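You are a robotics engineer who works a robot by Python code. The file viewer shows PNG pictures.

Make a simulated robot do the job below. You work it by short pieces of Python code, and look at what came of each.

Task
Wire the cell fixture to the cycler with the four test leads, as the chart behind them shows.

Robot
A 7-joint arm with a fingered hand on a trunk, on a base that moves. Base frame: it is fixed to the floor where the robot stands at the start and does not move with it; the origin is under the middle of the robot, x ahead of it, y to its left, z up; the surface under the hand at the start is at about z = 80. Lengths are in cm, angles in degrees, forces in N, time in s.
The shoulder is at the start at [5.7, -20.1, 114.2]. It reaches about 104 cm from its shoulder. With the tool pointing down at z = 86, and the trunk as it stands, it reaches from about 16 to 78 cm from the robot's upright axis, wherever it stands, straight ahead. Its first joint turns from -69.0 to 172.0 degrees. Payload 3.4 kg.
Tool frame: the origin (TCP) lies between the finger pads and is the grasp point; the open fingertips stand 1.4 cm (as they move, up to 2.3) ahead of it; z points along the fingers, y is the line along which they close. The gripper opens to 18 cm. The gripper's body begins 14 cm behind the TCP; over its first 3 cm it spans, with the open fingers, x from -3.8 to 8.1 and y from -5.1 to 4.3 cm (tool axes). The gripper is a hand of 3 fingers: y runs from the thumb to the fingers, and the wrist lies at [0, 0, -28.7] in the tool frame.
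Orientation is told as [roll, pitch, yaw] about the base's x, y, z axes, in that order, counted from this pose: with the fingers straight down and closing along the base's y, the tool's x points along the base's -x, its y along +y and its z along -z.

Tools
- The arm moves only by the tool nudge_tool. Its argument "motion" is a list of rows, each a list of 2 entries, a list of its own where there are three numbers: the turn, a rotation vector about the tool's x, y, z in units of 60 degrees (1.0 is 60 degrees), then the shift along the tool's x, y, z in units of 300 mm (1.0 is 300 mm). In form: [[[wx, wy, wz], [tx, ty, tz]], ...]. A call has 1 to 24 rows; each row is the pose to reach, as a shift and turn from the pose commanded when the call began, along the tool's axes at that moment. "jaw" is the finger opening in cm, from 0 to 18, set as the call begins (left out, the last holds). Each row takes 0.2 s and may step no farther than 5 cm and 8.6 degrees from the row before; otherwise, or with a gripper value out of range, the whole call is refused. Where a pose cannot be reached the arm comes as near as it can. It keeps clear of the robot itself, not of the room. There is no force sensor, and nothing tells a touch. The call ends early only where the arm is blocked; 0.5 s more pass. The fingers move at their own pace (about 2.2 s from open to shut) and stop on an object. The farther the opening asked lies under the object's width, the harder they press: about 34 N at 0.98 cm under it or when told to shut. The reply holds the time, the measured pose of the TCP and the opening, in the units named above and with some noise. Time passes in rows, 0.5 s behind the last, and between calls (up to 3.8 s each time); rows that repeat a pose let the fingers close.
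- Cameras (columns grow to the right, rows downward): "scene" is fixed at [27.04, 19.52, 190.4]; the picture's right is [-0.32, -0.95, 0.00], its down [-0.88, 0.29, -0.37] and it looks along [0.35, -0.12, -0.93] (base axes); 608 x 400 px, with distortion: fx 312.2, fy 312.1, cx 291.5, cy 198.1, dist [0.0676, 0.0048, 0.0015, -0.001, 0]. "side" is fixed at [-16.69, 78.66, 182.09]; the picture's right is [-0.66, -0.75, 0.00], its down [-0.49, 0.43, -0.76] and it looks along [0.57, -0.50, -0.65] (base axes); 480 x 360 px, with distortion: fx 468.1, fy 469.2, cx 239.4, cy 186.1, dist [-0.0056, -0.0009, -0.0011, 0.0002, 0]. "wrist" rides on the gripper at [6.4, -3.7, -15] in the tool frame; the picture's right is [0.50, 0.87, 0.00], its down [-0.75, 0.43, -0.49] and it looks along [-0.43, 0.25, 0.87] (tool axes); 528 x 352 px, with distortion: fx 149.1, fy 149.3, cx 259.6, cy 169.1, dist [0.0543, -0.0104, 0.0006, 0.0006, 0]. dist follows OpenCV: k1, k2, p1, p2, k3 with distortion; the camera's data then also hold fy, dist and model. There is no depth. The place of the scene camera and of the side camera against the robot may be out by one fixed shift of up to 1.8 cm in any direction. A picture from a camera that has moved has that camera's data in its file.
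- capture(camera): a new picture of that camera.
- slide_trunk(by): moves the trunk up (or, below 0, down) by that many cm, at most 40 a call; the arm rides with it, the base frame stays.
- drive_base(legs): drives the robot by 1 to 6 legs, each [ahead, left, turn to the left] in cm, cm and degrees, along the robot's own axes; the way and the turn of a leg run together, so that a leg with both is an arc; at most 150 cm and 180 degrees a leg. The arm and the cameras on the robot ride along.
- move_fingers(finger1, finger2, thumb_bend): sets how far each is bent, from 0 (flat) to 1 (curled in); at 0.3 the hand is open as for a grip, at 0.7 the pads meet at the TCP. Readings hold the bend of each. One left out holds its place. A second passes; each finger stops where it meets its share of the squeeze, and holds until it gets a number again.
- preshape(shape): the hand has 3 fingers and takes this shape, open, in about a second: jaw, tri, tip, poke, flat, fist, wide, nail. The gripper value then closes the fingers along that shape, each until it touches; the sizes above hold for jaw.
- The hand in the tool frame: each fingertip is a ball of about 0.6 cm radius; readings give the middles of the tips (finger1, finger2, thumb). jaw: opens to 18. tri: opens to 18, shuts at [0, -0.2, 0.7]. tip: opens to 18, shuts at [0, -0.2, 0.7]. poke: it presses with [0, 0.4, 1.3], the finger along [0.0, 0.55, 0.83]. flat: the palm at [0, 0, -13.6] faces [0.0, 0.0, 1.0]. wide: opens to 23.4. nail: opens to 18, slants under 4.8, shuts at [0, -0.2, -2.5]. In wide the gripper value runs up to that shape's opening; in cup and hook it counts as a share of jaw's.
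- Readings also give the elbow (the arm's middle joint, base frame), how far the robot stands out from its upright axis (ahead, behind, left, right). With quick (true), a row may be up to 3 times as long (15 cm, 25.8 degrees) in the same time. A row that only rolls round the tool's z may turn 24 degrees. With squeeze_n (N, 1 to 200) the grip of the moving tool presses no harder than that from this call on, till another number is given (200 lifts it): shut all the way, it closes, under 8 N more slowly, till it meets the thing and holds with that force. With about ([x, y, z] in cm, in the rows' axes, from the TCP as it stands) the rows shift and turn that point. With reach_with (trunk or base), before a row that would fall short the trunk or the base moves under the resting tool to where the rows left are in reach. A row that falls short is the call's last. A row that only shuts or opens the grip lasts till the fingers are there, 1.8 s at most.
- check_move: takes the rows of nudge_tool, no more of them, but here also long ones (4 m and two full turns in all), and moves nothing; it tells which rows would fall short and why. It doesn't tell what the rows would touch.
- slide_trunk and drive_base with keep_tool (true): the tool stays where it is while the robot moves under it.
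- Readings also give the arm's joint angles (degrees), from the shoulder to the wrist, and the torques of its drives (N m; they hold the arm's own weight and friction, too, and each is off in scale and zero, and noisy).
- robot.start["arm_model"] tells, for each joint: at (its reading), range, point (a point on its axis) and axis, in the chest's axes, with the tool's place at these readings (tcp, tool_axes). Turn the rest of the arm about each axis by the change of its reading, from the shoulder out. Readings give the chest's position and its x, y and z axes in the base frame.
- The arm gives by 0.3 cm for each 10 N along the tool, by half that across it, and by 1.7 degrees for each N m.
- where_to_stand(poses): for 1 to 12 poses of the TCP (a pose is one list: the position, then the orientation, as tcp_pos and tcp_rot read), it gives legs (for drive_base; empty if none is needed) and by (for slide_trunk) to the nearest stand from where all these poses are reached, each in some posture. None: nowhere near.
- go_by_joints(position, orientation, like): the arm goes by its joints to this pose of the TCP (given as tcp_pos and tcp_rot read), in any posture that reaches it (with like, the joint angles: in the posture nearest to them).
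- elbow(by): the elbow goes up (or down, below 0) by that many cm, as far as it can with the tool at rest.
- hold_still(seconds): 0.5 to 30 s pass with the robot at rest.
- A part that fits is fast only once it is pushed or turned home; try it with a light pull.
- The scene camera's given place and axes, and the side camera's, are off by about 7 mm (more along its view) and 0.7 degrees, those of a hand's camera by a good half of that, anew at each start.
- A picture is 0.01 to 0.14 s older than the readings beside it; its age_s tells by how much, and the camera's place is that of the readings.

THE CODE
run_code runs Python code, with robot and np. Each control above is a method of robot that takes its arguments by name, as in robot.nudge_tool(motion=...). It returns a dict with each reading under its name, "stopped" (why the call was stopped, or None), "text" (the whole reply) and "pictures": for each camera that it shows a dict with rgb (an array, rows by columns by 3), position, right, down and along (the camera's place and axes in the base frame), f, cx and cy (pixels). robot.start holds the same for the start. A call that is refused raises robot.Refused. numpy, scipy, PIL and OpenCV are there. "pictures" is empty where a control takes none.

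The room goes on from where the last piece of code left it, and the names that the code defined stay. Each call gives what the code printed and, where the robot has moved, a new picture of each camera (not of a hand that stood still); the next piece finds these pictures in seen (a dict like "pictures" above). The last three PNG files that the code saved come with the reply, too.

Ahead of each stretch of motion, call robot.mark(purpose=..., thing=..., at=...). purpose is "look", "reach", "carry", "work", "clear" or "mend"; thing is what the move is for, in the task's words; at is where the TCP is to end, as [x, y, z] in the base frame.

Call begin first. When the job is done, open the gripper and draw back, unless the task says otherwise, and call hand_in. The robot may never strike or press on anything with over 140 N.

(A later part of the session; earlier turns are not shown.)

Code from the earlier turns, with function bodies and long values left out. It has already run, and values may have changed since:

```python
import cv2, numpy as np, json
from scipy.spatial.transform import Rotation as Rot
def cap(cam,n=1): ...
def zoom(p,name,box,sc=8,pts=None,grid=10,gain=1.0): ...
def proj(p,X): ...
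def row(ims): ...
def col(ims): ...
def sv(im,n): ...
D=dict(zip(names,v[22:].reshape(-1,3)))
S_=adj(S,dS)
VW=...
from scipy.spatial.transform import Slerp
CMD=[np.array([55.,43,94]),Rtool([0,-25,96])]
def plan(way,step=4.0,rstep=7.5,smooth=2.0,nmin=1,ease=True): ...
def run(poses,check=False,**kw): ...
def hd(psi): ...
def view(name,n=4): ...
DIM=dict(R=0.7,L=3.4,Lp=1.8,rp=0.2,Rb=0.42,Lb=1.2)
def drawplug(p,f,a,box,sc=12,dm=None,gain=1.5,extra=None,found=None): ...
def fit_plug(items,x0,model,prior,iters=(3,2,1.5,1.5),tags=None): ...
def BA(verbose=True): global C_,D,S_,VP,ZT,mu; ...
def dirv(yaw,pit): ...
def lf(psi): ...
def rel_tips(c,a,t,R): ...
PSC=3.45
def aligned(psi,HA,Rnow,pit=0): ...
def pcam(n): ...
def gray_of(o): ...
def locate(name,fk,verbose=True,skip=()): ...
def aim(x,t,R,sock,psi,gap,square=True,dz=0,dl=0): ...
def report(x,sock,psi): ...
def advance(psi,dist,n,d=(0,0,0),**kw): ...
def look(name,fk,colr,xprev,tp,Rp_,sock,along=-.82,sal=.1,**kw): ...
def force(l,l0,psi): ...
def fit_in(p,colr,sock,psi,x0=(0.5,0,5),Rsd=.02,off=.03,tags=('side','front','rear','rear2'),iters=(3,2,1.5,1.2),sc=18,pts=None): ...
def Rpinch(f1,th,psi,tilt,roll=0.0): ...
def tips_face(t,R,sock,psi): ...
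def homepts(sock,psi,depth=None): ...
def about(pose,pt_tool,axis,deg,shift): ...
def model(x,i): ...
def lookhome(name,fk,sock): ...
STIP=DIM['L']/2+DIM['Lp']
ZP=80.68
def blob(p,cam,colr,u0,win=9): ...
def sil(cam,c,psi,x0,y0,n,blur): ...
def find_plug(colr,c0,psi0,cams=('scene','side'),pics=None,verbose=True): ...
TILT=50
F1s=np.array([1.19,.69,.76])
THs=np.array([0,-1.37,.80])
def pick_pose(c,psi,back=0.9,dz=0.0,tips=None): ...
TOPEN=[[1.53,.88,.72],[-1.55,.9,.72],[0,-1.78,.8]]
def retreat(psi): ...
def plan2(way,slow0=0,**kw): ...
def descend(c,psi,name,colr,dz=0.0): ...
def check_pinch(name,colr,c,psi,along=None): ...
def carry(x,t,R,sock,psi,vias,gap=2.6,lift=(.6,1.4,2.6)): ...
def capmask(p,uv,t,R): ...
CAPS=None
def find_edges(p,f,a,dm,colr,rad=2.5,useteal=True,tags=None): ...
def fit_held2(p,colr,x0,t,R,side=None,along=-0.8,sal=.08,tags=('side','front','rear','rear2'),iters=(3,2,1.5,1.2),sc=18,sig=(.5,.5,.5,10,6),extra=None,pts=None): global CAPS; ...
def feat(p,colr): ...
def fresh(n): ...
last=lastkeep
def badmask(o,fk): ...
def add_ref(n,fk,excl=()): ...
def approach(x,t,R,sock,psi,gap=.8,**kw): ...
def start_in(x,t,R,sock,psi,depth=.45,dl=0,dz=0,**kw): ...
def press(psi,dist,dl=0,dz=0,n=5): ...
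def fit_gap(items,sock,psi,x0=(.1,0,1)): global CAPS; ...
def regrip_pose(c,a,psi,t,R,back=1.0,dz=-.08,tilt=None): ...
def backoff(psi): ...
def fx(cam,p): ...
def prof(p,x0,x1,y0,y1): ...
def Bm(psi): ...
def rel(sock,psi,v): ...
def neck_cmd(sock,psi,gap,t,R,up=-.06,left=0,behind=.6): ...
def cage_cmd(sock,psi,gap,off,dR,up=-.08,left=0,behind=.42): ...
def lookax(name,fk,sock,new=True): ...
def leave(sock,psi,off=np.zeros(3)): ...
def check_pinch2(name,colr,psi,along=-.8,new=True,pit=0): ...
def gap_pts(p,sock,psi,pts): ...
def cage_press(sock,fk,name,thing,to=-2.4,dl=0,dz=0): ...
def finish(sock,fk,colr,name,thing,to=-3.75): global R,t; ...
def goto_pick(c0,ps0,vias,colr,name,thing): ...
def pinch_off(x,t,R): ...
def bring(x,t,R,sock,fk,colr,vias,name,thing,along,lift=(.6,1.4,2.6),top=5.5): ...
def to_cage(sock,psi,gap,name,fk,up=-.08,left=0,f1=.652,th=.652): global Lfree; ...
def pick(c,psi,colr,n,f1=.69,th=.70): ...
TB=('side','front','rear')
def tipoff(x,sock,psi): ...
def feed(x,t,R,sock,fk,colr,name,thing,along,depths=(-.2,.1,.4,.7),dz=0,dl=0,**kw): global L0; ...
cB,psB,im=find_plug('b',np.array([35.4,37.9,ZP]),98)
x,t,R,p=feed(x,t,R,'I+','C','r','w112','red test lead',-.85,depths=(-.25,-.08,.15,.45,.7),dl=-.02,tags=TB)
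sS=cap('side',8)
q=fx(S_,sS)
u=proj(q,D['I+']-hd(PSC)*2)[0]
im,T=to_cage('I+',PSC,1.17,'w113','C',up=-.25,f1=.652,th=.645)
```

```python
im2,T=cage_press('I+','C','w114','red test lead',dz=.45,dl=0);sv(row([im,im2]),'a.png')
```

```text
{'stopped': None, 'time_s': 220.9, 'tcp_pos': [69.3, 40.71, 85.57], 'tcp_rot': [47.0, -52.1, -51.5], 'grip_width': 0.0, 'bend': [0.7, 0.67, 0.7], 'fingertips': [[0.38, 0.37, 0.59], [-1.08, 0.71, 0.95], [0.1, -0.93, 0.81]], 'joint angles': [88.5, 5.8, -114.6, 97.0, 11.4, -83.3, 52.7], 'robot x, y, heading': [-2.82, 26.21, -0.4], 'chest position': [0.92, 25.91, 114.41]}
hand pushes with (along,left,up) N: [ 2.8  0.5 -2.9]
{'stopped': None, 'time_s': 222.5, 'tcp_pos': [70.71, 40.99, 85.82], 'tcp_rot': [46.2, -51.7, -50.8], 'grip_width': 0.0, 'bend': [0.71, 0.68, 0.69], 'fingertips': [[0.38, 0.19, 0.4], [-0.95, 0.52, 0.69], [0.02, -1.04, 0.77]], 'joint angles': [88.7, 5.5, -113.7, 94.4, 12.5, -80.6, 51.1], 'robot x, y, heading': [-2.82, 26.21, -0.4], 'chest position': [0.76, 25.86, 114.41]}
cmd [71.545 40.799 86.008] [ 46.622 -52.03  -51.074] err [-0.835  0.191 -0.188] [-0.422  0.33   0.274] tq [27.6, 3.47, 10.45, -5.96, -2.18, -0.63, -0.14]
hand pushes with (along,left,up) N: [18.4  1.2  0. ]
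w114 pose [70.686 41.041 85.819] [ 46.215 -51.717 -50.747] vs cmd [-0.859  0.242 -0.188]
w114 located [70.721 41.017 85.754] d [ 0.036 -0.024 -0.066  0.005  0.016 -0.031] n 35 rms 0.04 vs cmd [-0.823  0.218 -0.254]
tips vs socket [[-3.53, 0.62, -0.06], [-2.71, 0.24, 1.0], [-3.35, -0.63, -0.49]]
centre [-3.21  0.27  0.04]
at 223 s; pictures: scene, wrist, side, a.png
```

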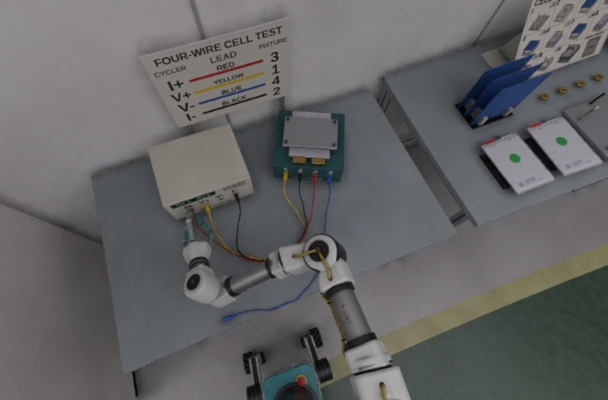

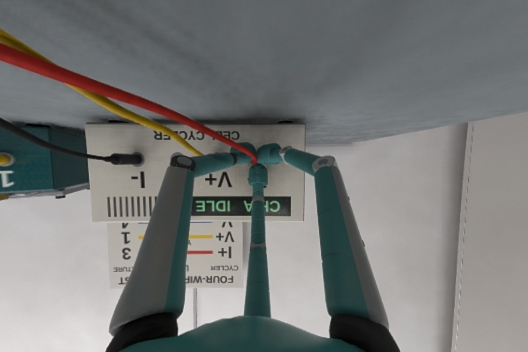

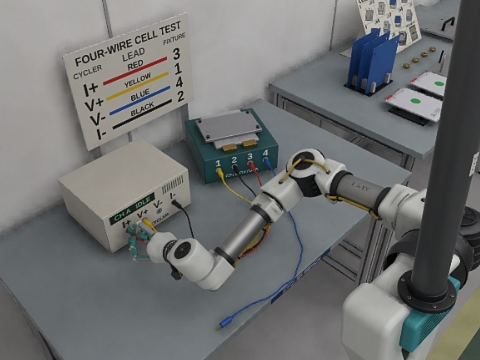

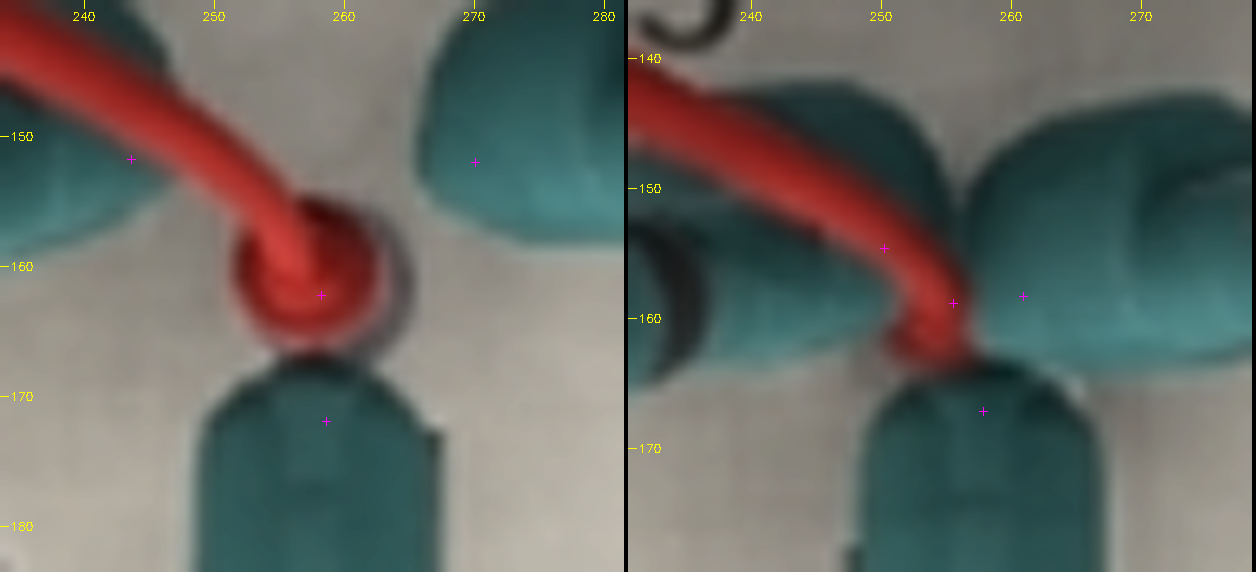

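```python
xg=finish('I+','C','r','w115','red test lead',to=-3.62)
cB,psB,im=find_plug('b',cB,psB);sv(im,'b.png')
tg,Rg_=pick_pose(cB,psB,tips=TOPEN);hov=tg+[0,0,4.5]-hd(psB)*.8
ps=plan([(np.array([60,40,93]),Rpinch(F1s,THs,22,TILT)),(np.array([39,36,89.5]),Rpinch(F1s,THs,83,TILT)),(hov,Rg_)],step=4.2,rstep=7.5,smooth=3)+[(tg+[0,0,2],Rg_),(tg,Rg_)]
run(ps,check=True);print(last['elbow'],last.get('stands out'))
```

```text
{'stopped': None, 'time_s': 223.5, 'tcp_pos': [70.32, 40.88, 85.74], 'tcp_rot': [47.0, -52.0, -51.3], 'grip_width': 0.0, 'bend': [0.71, 0.66, 0.7], 'fingertips': [[0.27, 0.42, 0.58], [-1.09, 0.7, 0.92], [-0.05, -0.79, 0.81]], 'joint angles': [88.4, 5.8, -113.6, 95.5, 11.6, -81.8, 51.4], 'robot x, y, heading': [-2.8, 26.22, -0.4], 'chest position': [1.05, 26.02, 114.45]}
cmd [70.327 40.728 85.828] [ 46.622 -52.03  -51.074] err [-0.007  0.152 -0.088] [ 0.378  0.03  -0.226] tq [21.13, -0.21, 7.81, 1.31, -0.42, -0.5, -0.01]
hand pushes with (along,left,up) N: [-2.3 -1.9 -1.1]
centre after pull [-3.62  0.15  0.03]
{'stopped': None, 'time_s': 224.7, 'tcp_pos': [70.2, 40.58, 85.86], 'tcp_rot': [46.6, -51.9, -51.3], 'grip_width': 1.6, 'bend': [0.65, 0.65, 0.65], 'fingertips': [[1.52, 0.9, 0.7], [-1.44, 0.96, 0.76], [0.0, -1.79, 0.87]], 'joint angles': [88.4, 5.9, -113.6, 95.7, 11.8, -82.0, 51.4], 'robot x, y, heading': [-2.81, 26.21, -0.4], 'chest position': [1.03, 25.99, 114.45]}
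{'stopped': None, 'time_s': 226.0, 'tcp_pos': [69.78, 40.5, 91.24], 'tcp_rot': [30.3, -42.0, -39.1], 'grip_width': 1.56, 'bend': [0.65, 0.65, 0.65], 'fingertips': [[1.52, 0.9, 0.7], [-1.46, 0.89, 0.8], [0.0, -1.79, 0.87]], 'joint angles': [96.3, 7.3, -103.2, 99.0, 36.0, -81.7, 39.1], 'robot x, y, heading': [-2.81, 26.21, -0.4], 'chest position': [1.04, 25.98, 114.45]}
cmd [69.742 40.517 91.458] [ 30.184 -41.969 -38.968] err [ 0.038 -0.017 -0.218] [ 0.116 -0.031 -0.132] tq [23.64, -1.35, 9.61, -0.4, -1.03, -0.1, -0.08]
w115 pose [69.757 40.562 91.224] [ 30.28  -42.062 -39.062] vs cmd [ 0.015  0.045 -0.234]
w115 located [69.736 40.625 91.177] d [-0.022  0.062 -0.047  0.073  0.028 -0.065] n 31 rms 0.05 vs cmd [-0.007  0.107 -0.281]
GAP,yaw,pitch,R,off [ 0.046  1.144 -0.553  0.642 -0.024  0.001] sd [0.082 0.496 0.808 0.008 0.015 0.02 ] n 57 cost 8.8
b plug at [35.628 37.709 80.68 ] heading 91.0 ncc 0.947
every row is in reach
fingertips at the last pose, as now bent (base frame): [[34.1, 36.7, 80.8], [35.6, 38.4, 82.8], [37.2, 36.7, 80.7]]
[40.99, 4.11, 113.3] [75.2, 26.8, 26.3, 28.3]
at 226 s; pictures: scene, wrist, side, a.png, b.png
```

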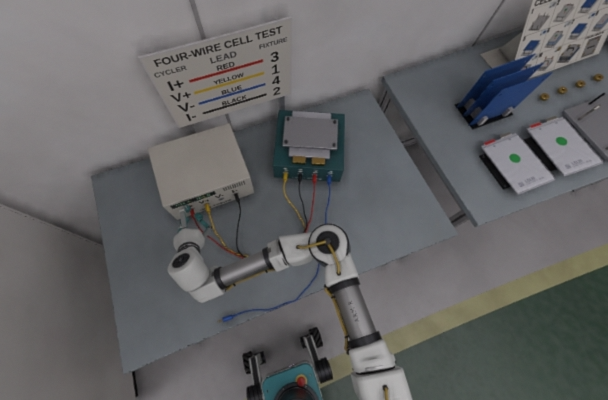

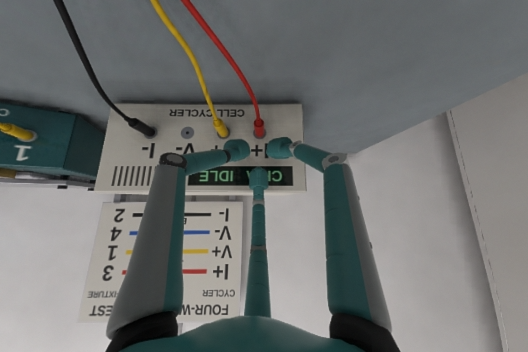

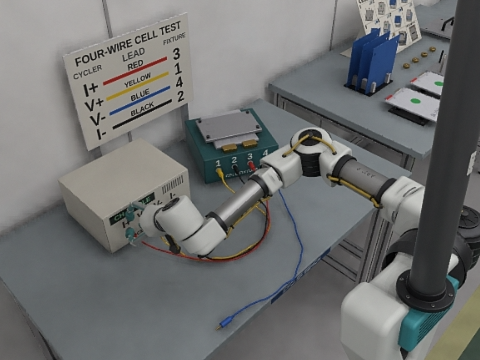

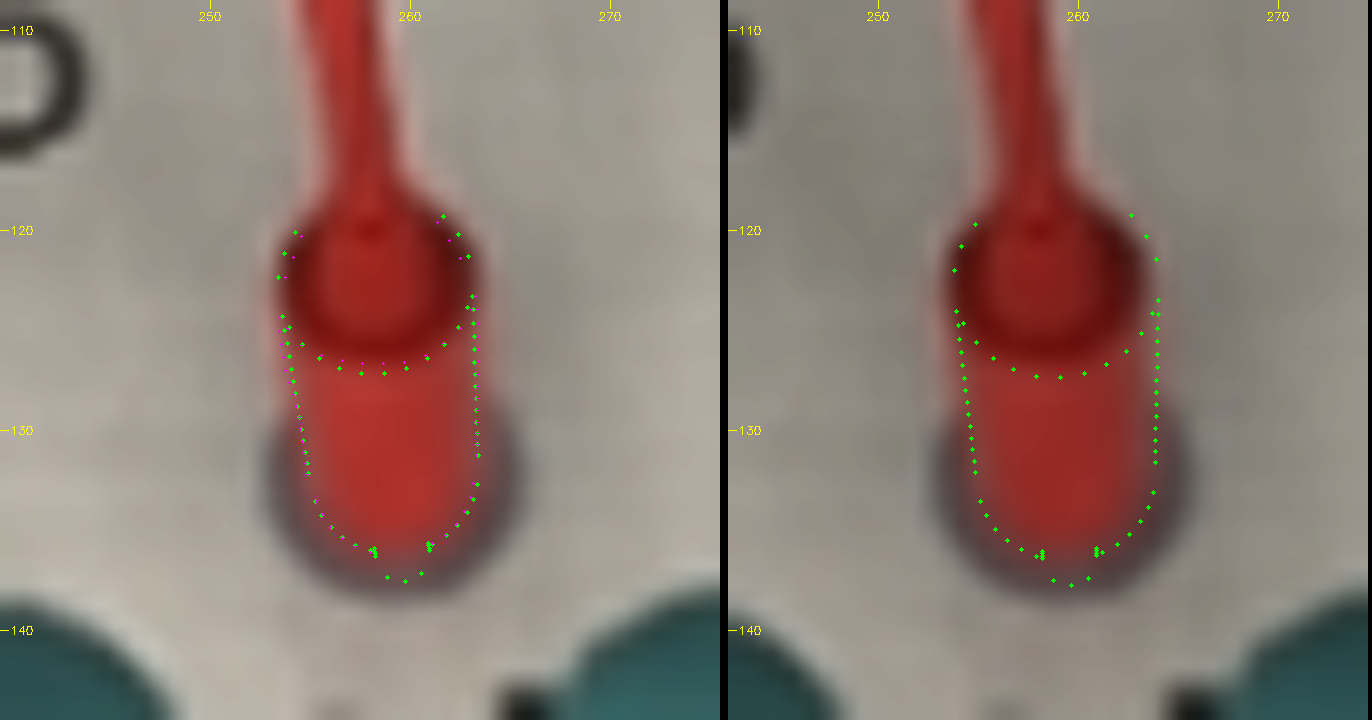

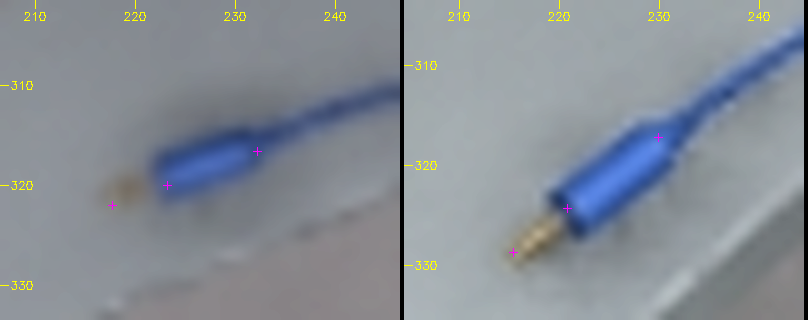

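```python
c,psi=goto_pick(np.array([35.65,37.8,ZP]),91,[([60,40,93],22),([39,36,89.5],83)],'b','w116','blue test lead, cycler-end plug');print(last['elbow'])
```

```text
14 [35.662 35.958 86.42 ]
every row is in reach
fingertips at the last pose, as now bent (base frame): [[34.2, 36.0, 85.3], [35.6, 37.6, 87.3], [37.3, 36.0, 85.2]]
{'stopped': None, 'time_s': 229.4, 'tcp_pos': [35.81, 35.98, 86.37], 'tcp_rot': [30.3, -42.1, 48.4], 'grip_width': 1.56, 'bend': [0.65, 0.65, 0.65], 'fingertips': [[1.52, 0.9, 0.7], [-1.46, 0.89, 0.8], [0.0, -1.79, 0.87]], 'joint angles': [109.9, 44.9, -129.3, 142.3, 45.4, -16.4, -30.8], 'robot x, y, heading': [-2.82, 26.21, -0.4], 'chest position': [0.91, 25.69, 114.34]}
cmd [35.662 35.958 86.42 ] [ 30.184 -41.969  48.726] err [ 0.148  0.022 -0.05 ] [ 0.116 -0.131 -0.326] tq [16.57, -2.25, 6.54, 1.32, -0.74, 0.63, -0.14]
w116 pose [35.856 35.979 86.373] [ 30.289 -42.237  48.424] vs cmd [ 0.194  0.02  -0.047]
plug [35.606 37.544 91.128] sd [0.011 0.04  0.681] n 58 cost 37.6
[31.06, -19.34, 118.47]
at 229 s; pictures: scene, wrist, side, a.png
```

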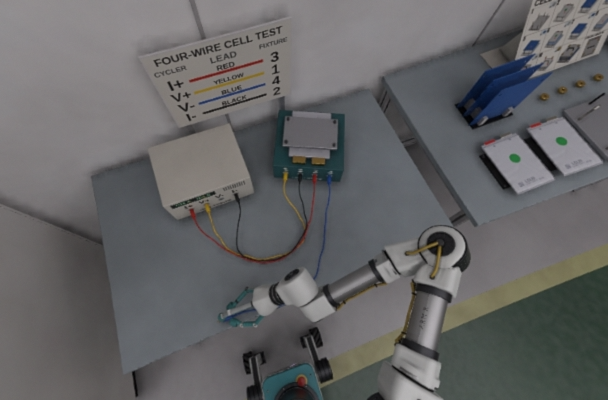

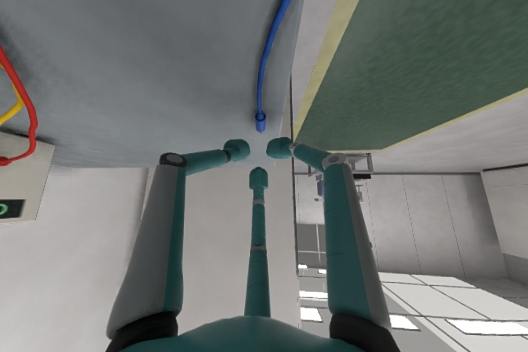

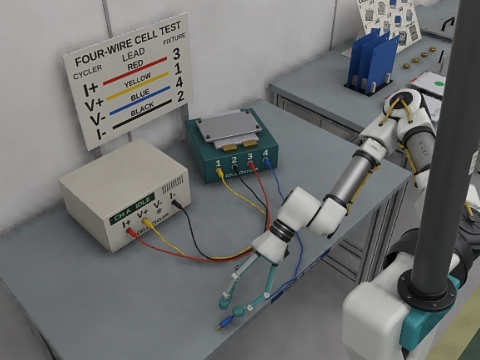

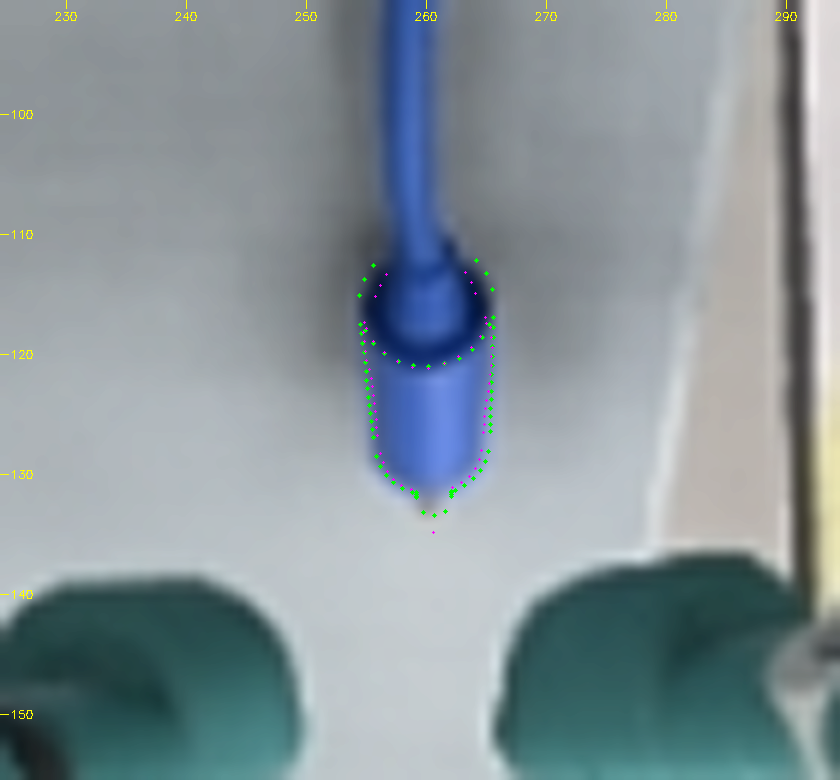

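```python
def check_pinch2(name,colr,psi,along=-.8,new=True,pit=0):
    p=view(name) if new else fresh(name);t,R=VW[name][1:];T=np.array(last['fingertips'])@R.T+t;m=(T[0]+T[2])/2
    x,im=fit_held2(p,colr,np.r_[m-dirv(psi,pit)*along-[0,0,.15],psi,pit],t,R,along=along,sal=.08,sig=(.5,.5,.4,6,4),iters=(2.5,2,1.5,1.2),tags=TB);return x,im,t,R,p
x,t,R,ok=pick(c,psi,'b',117,f1=.695,th=.70)
```

```text
{'stopped': None, 'time_s': 230.5, 'tcp_pos': [35.31, 36.47, 81.98], 'tcp_rot': [30.0, -41.8, 49.0], 'grip_width': 1.56, 'bend': [0.65, 0.65, 0.65], 'fingertips': [[1.52, 0.9, 0.7], [-1.46, 0.89, 0.8], [0.0, -1.79, 0.87]], 'joint angles': [100.7, 44.0, -127.6, 139.1, 39.0, -18.2, -30.9], 'robot x, y, heading': [-2.81, 26.21, -0.4], 'chest position': [0.92, 25.68, 114.34]}
cmd [35.454 36.463 81.912] [ 30.083 -41.7    49.155] err [-0.144  0.007  0.068] [-0.083 -0.1   -0.155] tq [15.84, -0.9, 7.14, 2.45, -0.96, 0.43, -0.06]
w117 pose [35.383 36.461 81.961] [ 30.189 -41.818  48.958] vs cmd [-0.071 -0.002  0.05 ]
held [35.587 37.558 80.711 89.569 -0.517  0.612] sd [0.009 0.082 0.033 0.476 0.577 0.01 ] n 56 cost 15.4 tip px [[256.51  160.196]]
tips (along,left,up) f1,f2,thumb: [[-1.15, 1.73, 0.11], [0.6, 0.27, 2.05], [-0.98, -1.36, 0.01]]
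{'stopped': None, 'time_s': 231.7, 'tcp_pos': [35.3, 36.48, 82.0], 'tcp_rot': [30.1, -41.9, 49.0], 'grip_width': 0.58, 'bend': [0.66, 0.65, 0.7], 'fingertips': [[1.11, 0.83, 0.89], [-1.46, 0.89, 0.8], [0.0, -0.86, 0.78]], 'joint angles': [100.6, 44.0, -127.5, 139.1, 39.0, -18.2, -30.9], 'robot x, y, heading': [-2.81, 26.21, -0.4], 'chest position': [0.92, 25.68, 114.34]}
w118 pose [35.368 36.469 81.992] [ 30.249 -41.881  48.949] vs cmd [-0.086  0.006  0.081]
held [35.138 37.706 80.705 90.011  0.04   0.628] sd [0.038 0.079 0.033 1.493 0.729 0.015] n 15 cost 0.4 tip px [[259.673 160.369]]
tips (along,left,up) f1,f2,thumb: [[-0.92, 1.04, 0.29], [0.48, -0.17, 2.08], [-0.91, -0.98, 0.46]]
pinch line above axis 0.38
sep 2.02491975149634
at 232 s; pictures: scene, wrist, side, a.png
```

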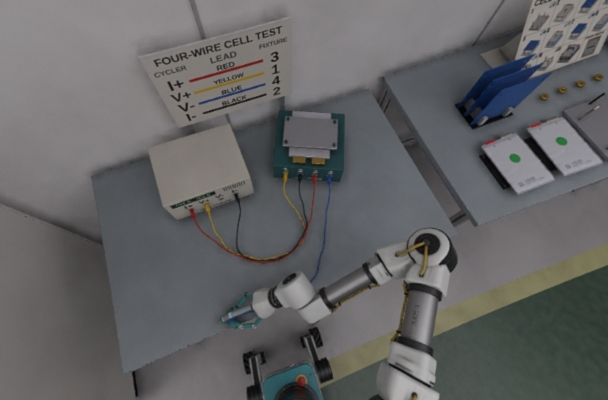

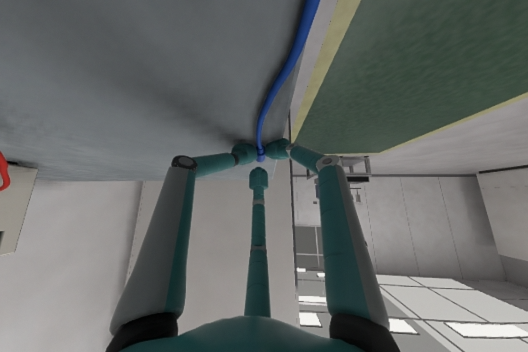

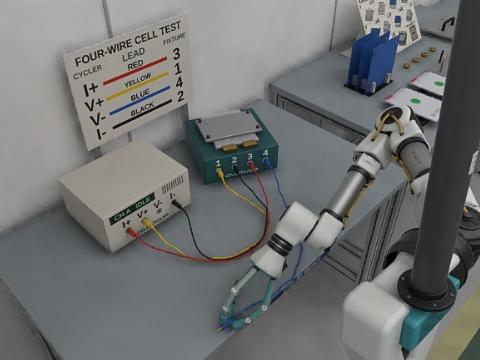

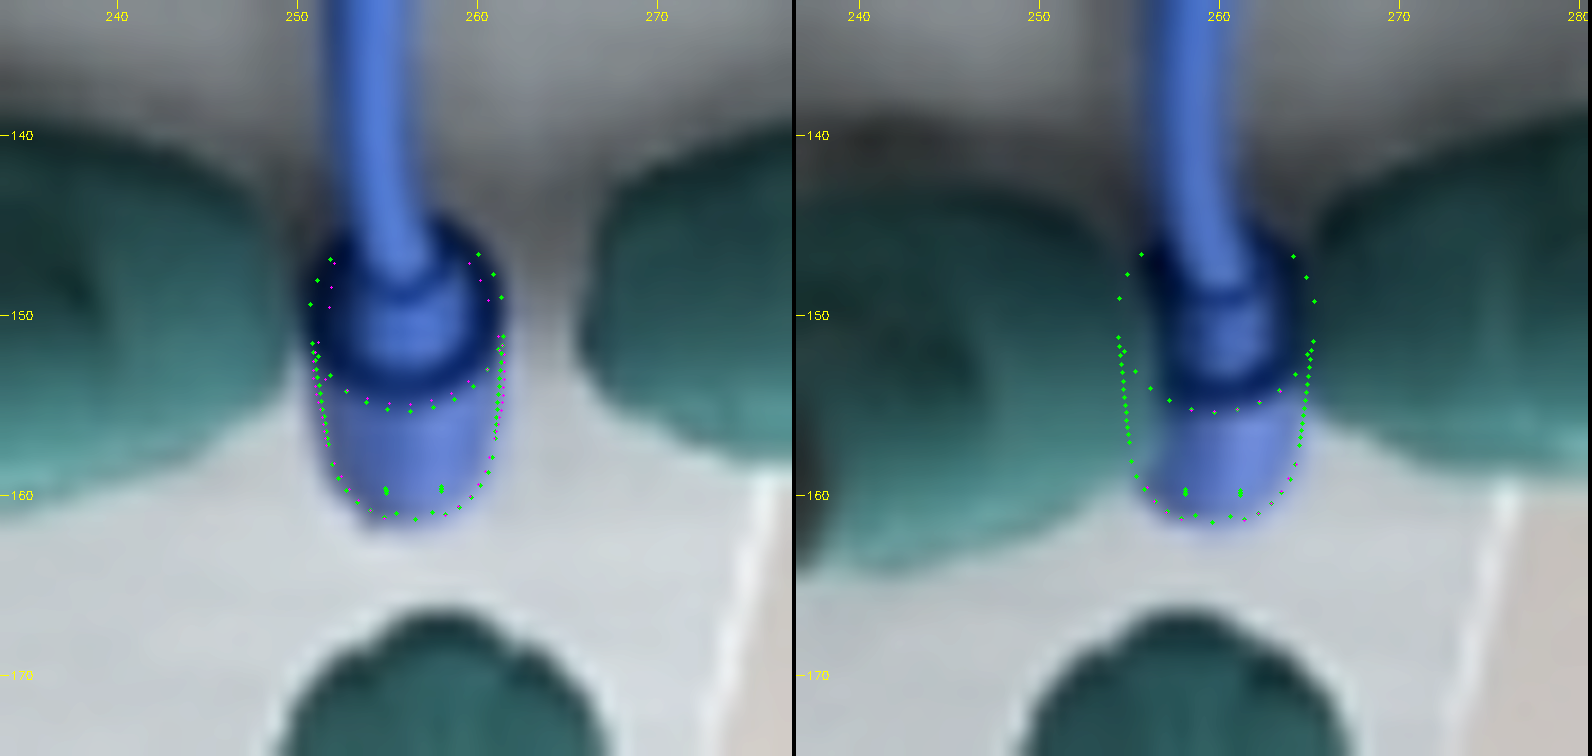

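```python
robot.mark(purpose='reach',thing='blue test lead, seat the plug deeper in the pinch',at=(CMD[0]-[0,0,.3]).tolist())
L0=last;b=CMD[0].copy();r=run([(b-[0,0,z],CMD[1].copy()) for z in(.25,.5)]);force(last,L0,90)
x,im,t,R,p=check_pinch2('w119','b',x[3],along=-.88);pinch_off(x,t,R);sv(im,'a.png')
```

```text
{'stopped': None, 'time_s': 232.9, 'tcp_pos': [35.39, 36.37, 81.85], 'tcp_rot': [30.2, -42.0, 49.0], 'grip_width': 0.6, 'bend': [0.66, 0.65, 0.7], 'fingertips': [[1.11, 0.83, 0.89], [-1.46, 0.89, 0.8], [0.02, -0.83, 0.93]], 'joint angles': [100.2, 44.2, -127.6, 138.9, 38.7, -17.8, -31.2], 'robot x, y, heading': [-2.81, 26.21, -0.4], 'chest position': [0.87, 25.67, 114.35]}
cmd [35.454 36.463 81.412] [ 30.083 -41.7    49.155] err [-0.064 -0.093  0.438] [ 0.117 -0.3   -0.155] tq [14.28, -1.18, 2.83, 1.84, -0.04, -0.59, -0.14]
hand pushes with (along,left,up) N: [-0.9  1.4 -7. ]
w119 pose [35.395 36.397 81.872] [ 30.225 -42.033  49.015] vs cmd [-0.059 -0.066  0.46 ]
held [35.158 37.661 80.739 90.641  0.054  0.627] sd [0.031 0.079 0.032 1.207 0.655 0.015] n 17 cost 0.4 tip px [[259.955 161.396]]
tips (along,left,up) f1,f2,thumb: [[-0.93, 1.04, 0.13], [0.45, -0.18, 1.93], [-0.83, -0.94, 0.21]]
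pinch line above axis 0.17
at 233 s; pictures: scene, wrist, side, a.png
```

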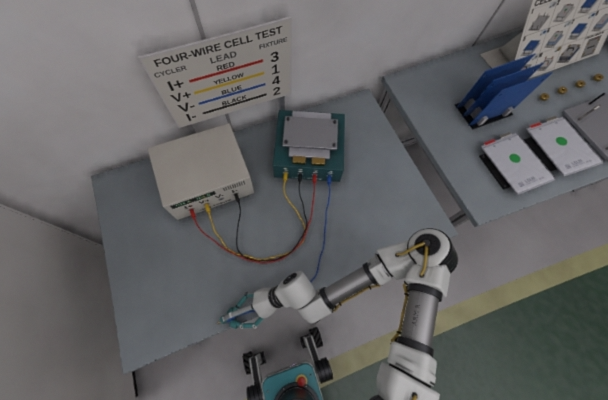

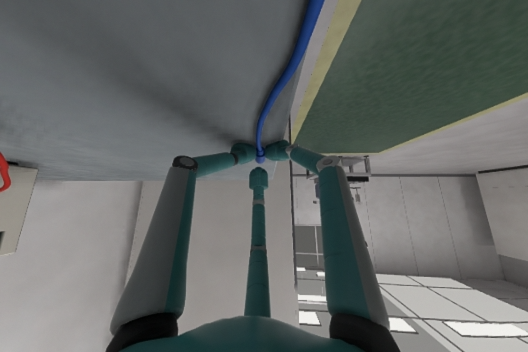

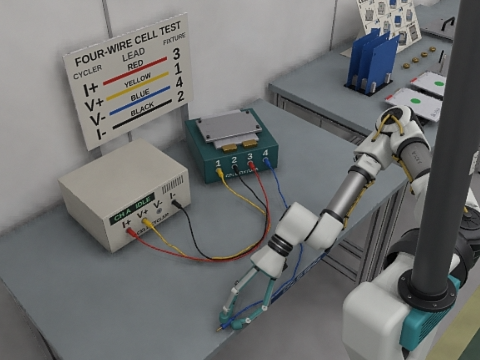

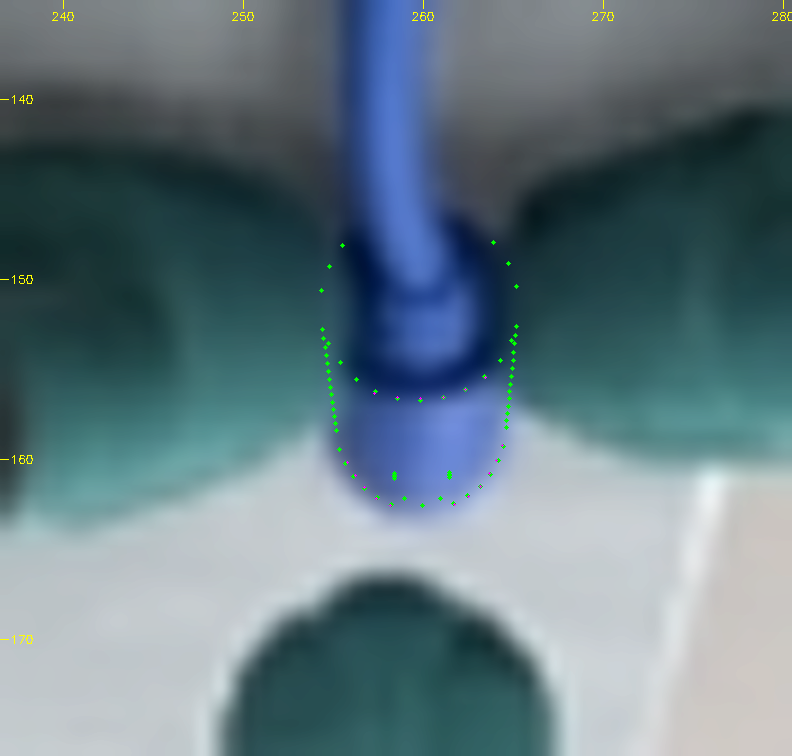

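```python
robot.mark(purpose='carry',thing='blue test lead to socket V-',at=[68.2,29.5,86.6])
b=CMD[0].copy();r=run([(b+np.array(d),CMD[1].copy()) for d in([0,0,.8],[.6,0,1.5],[2.2,0,2.2])])
x,im,t,R,p=check_pinch2('w120','b',x[3],along=-.88);pinch_off(x,t,R);sv(im,'a.png')
```

```text
{'stopped': None, 'time_s': 234.1, 'tcp_pos': [37.85, 36.3, 83.59], 'tcp_rot': [30.2, -41.8, 49.0], 'grip_width': 0.59, 'bend': [0.66, 0.65, 0.7], 'fingertips': [[1.37, 0.81, 0.84], [-1.46, 0.89, 0.8], [0.05, -0.79, 0.76]], 'joint angles': [108.0, 42.0, -130.7, 137.1, 46.0, -13.4, -32.9], 'robot x, y, heading': [-2.81, 26.21, -0.4], 'chest position': [0.92, 25.68, 114.34]}
cmd [37.654 36.463 83.612] [ 30.083 -41.7    49.155] err [ 0.196 -0.163 -0.022] [ 0.117 -0.1   -0.155] tq [18.0, -2.17, 7.15, 1.65, -0.76, 0.6, -0.12]
w120 pose [37.892 36.343 83.693] [ 30.287 -41.819  48.92 ] vs cmd [ 0.238 -0.12   0.082]
held [37.582 37.438 82.383 93.767 -1.351  0.627] sd [0.038 0.079 0.033 1.503 0.711 0.015] n 15 cost 0.7 tip px [[261.702 159.446]]
tips (along,left,up) f1,f2,thumb: [[-0.9, 1.13, 0.14], [0.55, -0.29, 2.12], [-0.86, -0.92, 0.47]]
pinch line above axis 0.32
at 234 s; pictures: scene, wrist, side, a.png
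```

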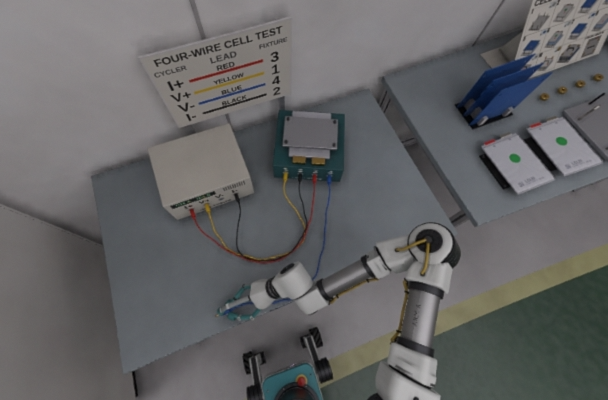

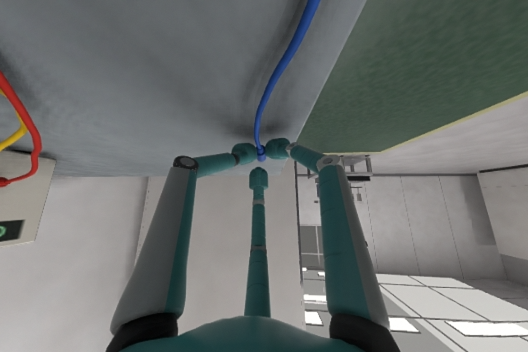

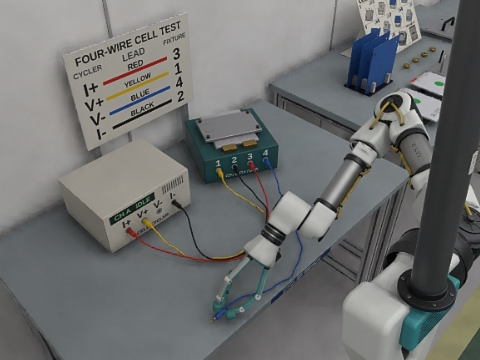

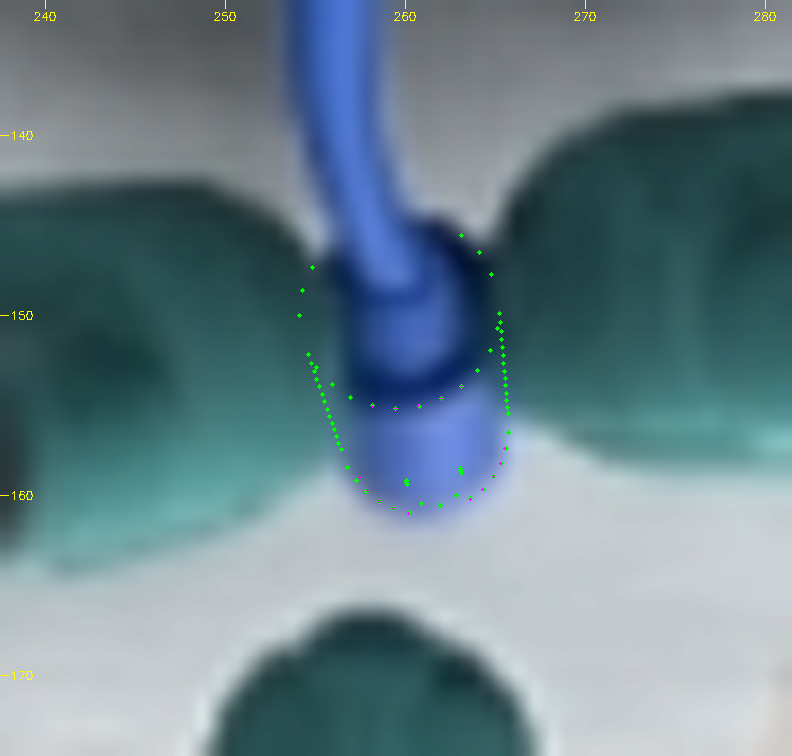

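```python
HC=(x[:3]-t)@R;HA=dirv(*x[3:5])@R;R2=aligned(PSC,HA,R);t2=D['V-']-hd(PSC)*2.2-R2@(HC+HA*STIP)+[0,0,.1]
ps=plan([(np.array([46,34.3,86.4]),aligned(64,HA,R)),(np.array([59,30.4,87.2]),aligned(18,HA,R)),(t2-hd(PSC)*2+[0,0,.15],R2),(t2,R2)],step=3.6,rstep=7,smooth=2.5)
print(len(ps));txt=run(ps,check=True);assert 'every row is in reach' in txt
robot.mark(purpose='carry',thing='blue test lead to socket V-',at=t2.tolist())
r=run(ps)
x,t,R,p=look('w121','C','b',x,t,R,'V-',along=-.88,sal=.1,iters=(3.5,2.5,1.5,1.2),tags=TB);pinch_off(x,t,R)
```

```text
15
every row is in reach
fingertips at the last pose, as now bent (base frame): [[68.8, 30.7, 85.7], [70.2, 29.4, 87.7], [69.0, 28.6, 86.0]]
{'stopped': None, 'time_s': 237.6, 'tcp_pos': [68.39, 29.4, 86.76], 'tcp_rot': [31.8, -42.8, -42.8], 'grip_width': 0.45, 'bend': [0.66, 0.65, 0.7], 'fingertips': [[1.55, 0.63, 0.95], [-1.46, 0.89, 0.8], [-0.01, -0.67, 0.75]], 'joint angles': [82.8, 22.3, -96.9, 110.2, 21.3, -85.8, 34.7], 'robot x, y, heading': [-2.81, 26.21, -0.4], 'chest position': [1.01, 25.76, 114.35]}
cmd [68.564 29.326 86.814] [ 31.584 -42.77  -42.414] err [-0.174  0.074 -0.054] [ 0.216 -0.03  -0.386] tq [21.58, -0.61, 8.8, 2.19, -1.24, 0.07, -0.13]
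w121 pose [68.427 29.469 86.696] [ 31.797 -42.836 -42.758] vs cmd [-0.137  0.143 -0.117]
w121 located [68.418 29.513 86.657] d [-0.009  0.043 -0.039  0.002  0.012 -0.046] n 41 rms 0.04 vs cmd [-0.146  0.186 -0.157]
held [69.608 29.718 85.239 13.657 -1.061  0.62 ] sd [0.102 0.029 0.037 1.125 0.968 0.019] n 18 cost 6.0 tip px [[265.191 157.986]]
tips (along,left,up) f1,f2,thumb: [[-0.79, 1.33, 0.0], [0.41, -0.28, 2.26], [-0.99, -0.58, 0.68]]
TIP vs socket: along -2.33 left 0.68 up -0.25  yaw 10.4 pitch -1.1
in tool [0.426 0.005 1.813] before [0.409 0.121 1.682]
pinch line above axis 0.45
at 238 s; pictures: scene, wrist, side, a.png
```

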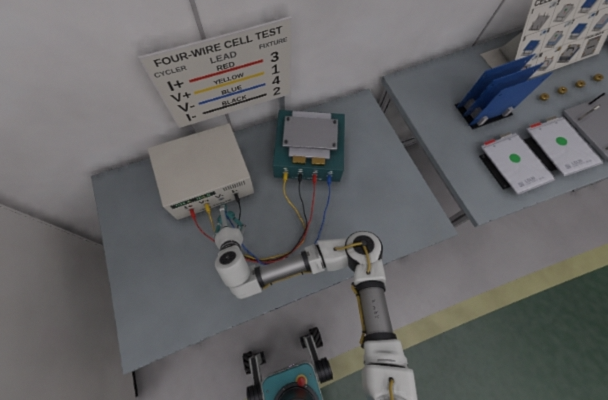

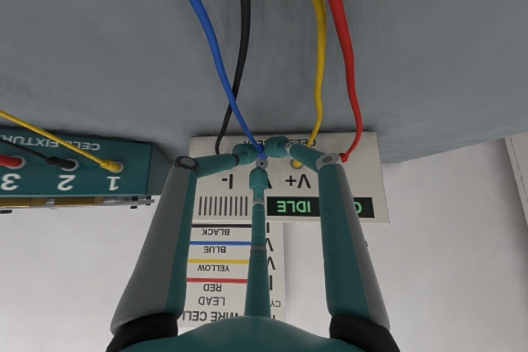

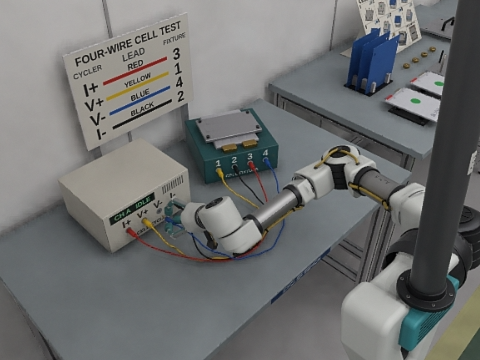

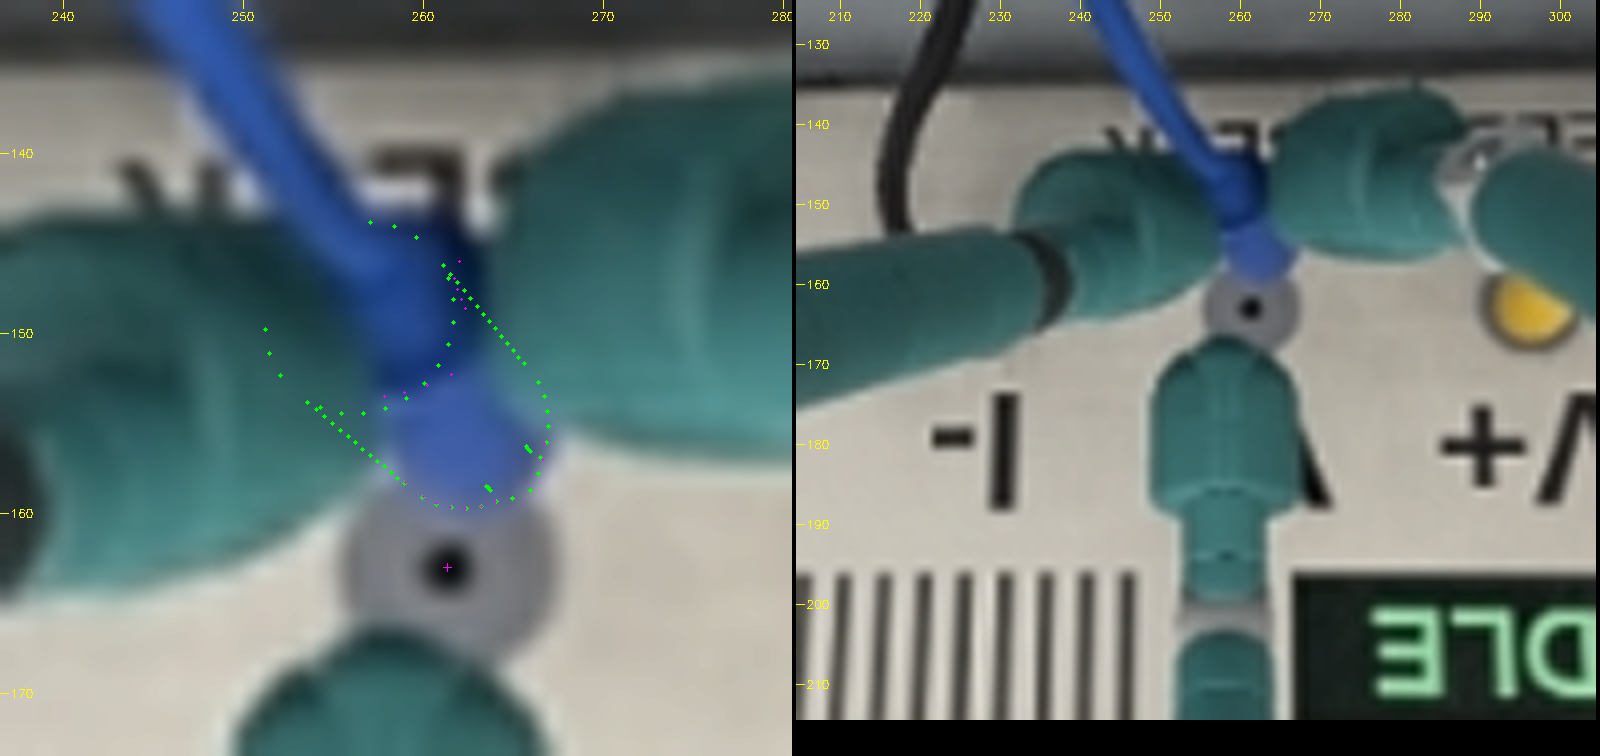

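```python
def fit_blue(p,t,R,x0,along=-.88,rear=None):
    global CAPS
    def model(x,i): a=dirv(x[3],x[4]);return x[:3]+a*DIM['L']/2,a,dict(DIM,R=.63)
    T=np.array(last['fingertips'])@R.T+t;m=(T[0]+T[2])/2
    def prior(x):
        a=dirv(x[3],x[4]);d=[np.linalg.norm(np.cross(T[i]-x[:3],a)) for i in(0,2)]
        r=[(x-x0[:5])/np.array([.5,.5,.5,10,6]),[((m-x[:3])@a-along)/.1,(d[0]-d[1])/.12]]
        if rear is not None:r.append((proj(p,x[:3]-a*1.5)[0]-rear)/.4)
        return np.concatenate(r)
    CAPS=(t,R);x,sd,E,o=fit_plug([(p,'b')],x0[:5],model,prior,(2,1.5,1.2),tags=('front','rear'));CAPS=None
    f,a,dm=model(x,0);u=proj(p,x[:3])[0];print('held',x,'sd',sd,'n',E[0][0].sum(),'cost',round(o.cost,1),'rear px',proj(p,x[:3]-a*1.5));rel_tips(x[:3],a,t,R)
    return x,row([drawplug(p,f,a,(u[0]-15,u[1]-17,u[0]+15,u[1]+17),22,dm=dm,found=E[0][1][E[0][0]],gain=1.8),zoom(p,None,(u[0]-15,u[1]-17,u[0]+15,u[1]+17),22,gain=2.2)])
x0=x.copy();x0[3]-=5;x0[:3]+=lf(PSC)*.15
x,im=fit_blue(p,t,R,x0,rear=np.array([258.9,148.2]));report(x,'V-',PSC);pinch_off(x,t,R);sv(im,'a.png')
```

```text
held [69.569 29.858 85.179  8.729  1.04 ] sd [0.1   0.022 0.03  0.898 0.64 ] n 14 cost 0.4 rear px [[258.785 148.007]]
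tips (along,left,up) f1,f2,thumb: [[-0.88, 1.11, 0.09], [0.53, -0.38, 2.31], [-0.89, -0.81, 0.77]]
TIP vs socket: along -2.33 left 0.55 up -0.19  yaw 5.4 pitch 1.0
pinch line above axis 0.46
at 238 s; pictures: a.png
```

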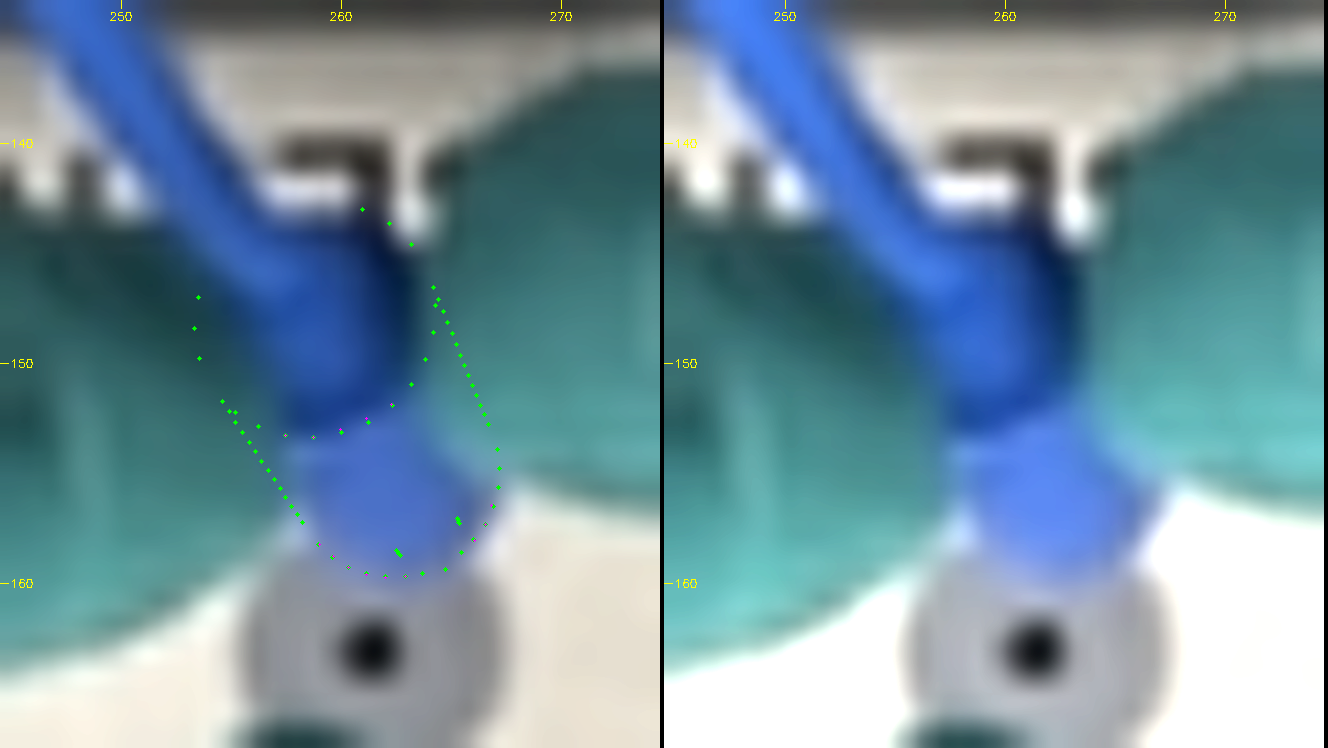

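```python
t2,R2=aim(x,t,R,'V-',PSC,.45);b=(CMD[0].copy(),CMD[1].copy())
Rm=Slerp([0,1],Rot.from_matrix([b[1],R2]))(.7).as_matrix()
r=run([(b[0]*.35+t2*.65,Rm),(t2,R2)])
xp,tp,Rp_=x,t,R
view('w122');p=locate('w122','C');t,R=VP['w122'];HC=(xp[:3]-tp)@Rp_;a=R@(dirv(*xp[3:5])@Rp_)
x,im=fit_blue(p,t,R,np.r_[t+R@HC,np.degrees(np.arctan2(a[1],a[0])),np.degrees(np.arcsin(a[2]))]);report(x,'V-',PSC);pinch_off(x,t,R);sv(im,'a.png')
```

```text
{'stopped': None, 'time_s': 238.5, 'tcp_pos': [70.34, 29.25, 87.15], 'tcp_rot': [30.5, -42.0, -47.3], 'grip_width': 0.43, 'bend': [0.66, 0.65, 0.7], 'fingertips': [[1.51, 0.55, 0.92], [-1.46, 0.89, 0.8], [-0.01, -0.67, 0.75]], 'joint angles': [83.9, 18.8, -95.9, 104.7, 25.0, -88.3, 36.2], 'robot x, y, heading': [-2.81, 26.21, -0.4], 'chest position': [1.01, 25.79, 114.37]}
cmd [70.435 29.31  87.086] [ 30.492 -42.112 -47.101] err [-0.095 -0.06   0.064] [ 0.008  0.112 -0.199] tq [22.41, -1.81, 9.23, 1.37, -1.14, -0.04, -0.07]
w122 pose [70.328 29.264 87.049] [ 30.556 -42.025 -47.306] vs cmd [-0.106 -0.046 -0.037]
w122 located [70.367 29.308 86.996] d [ 0.039  0.044 -0.053 -0.019  0.054 -0.049] n 55 rms 0.05 vs cmd [-0.067 -0.002 -0.09 ]
held [71.496 29.55  85.498  5.678  0.256] sd [0.1   0.033 0.036 1.396 0.892] n 13 cost 0.5 rear px [[258.303 147.93 ]]
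tips (along,left,up) f1,f2,thumb: [[-0.86, 1.06, 0.11], [0.55, -0.42, 2.3], [-0.9, -0.78, 0.78]]
TIP vs socket: along -0.41 left -0.05 up 0.08  yaw 2.4 pitch 0.3
pinch line above axis 0.46
at 239 s; pictures: scene, wrist, side, a.png
```

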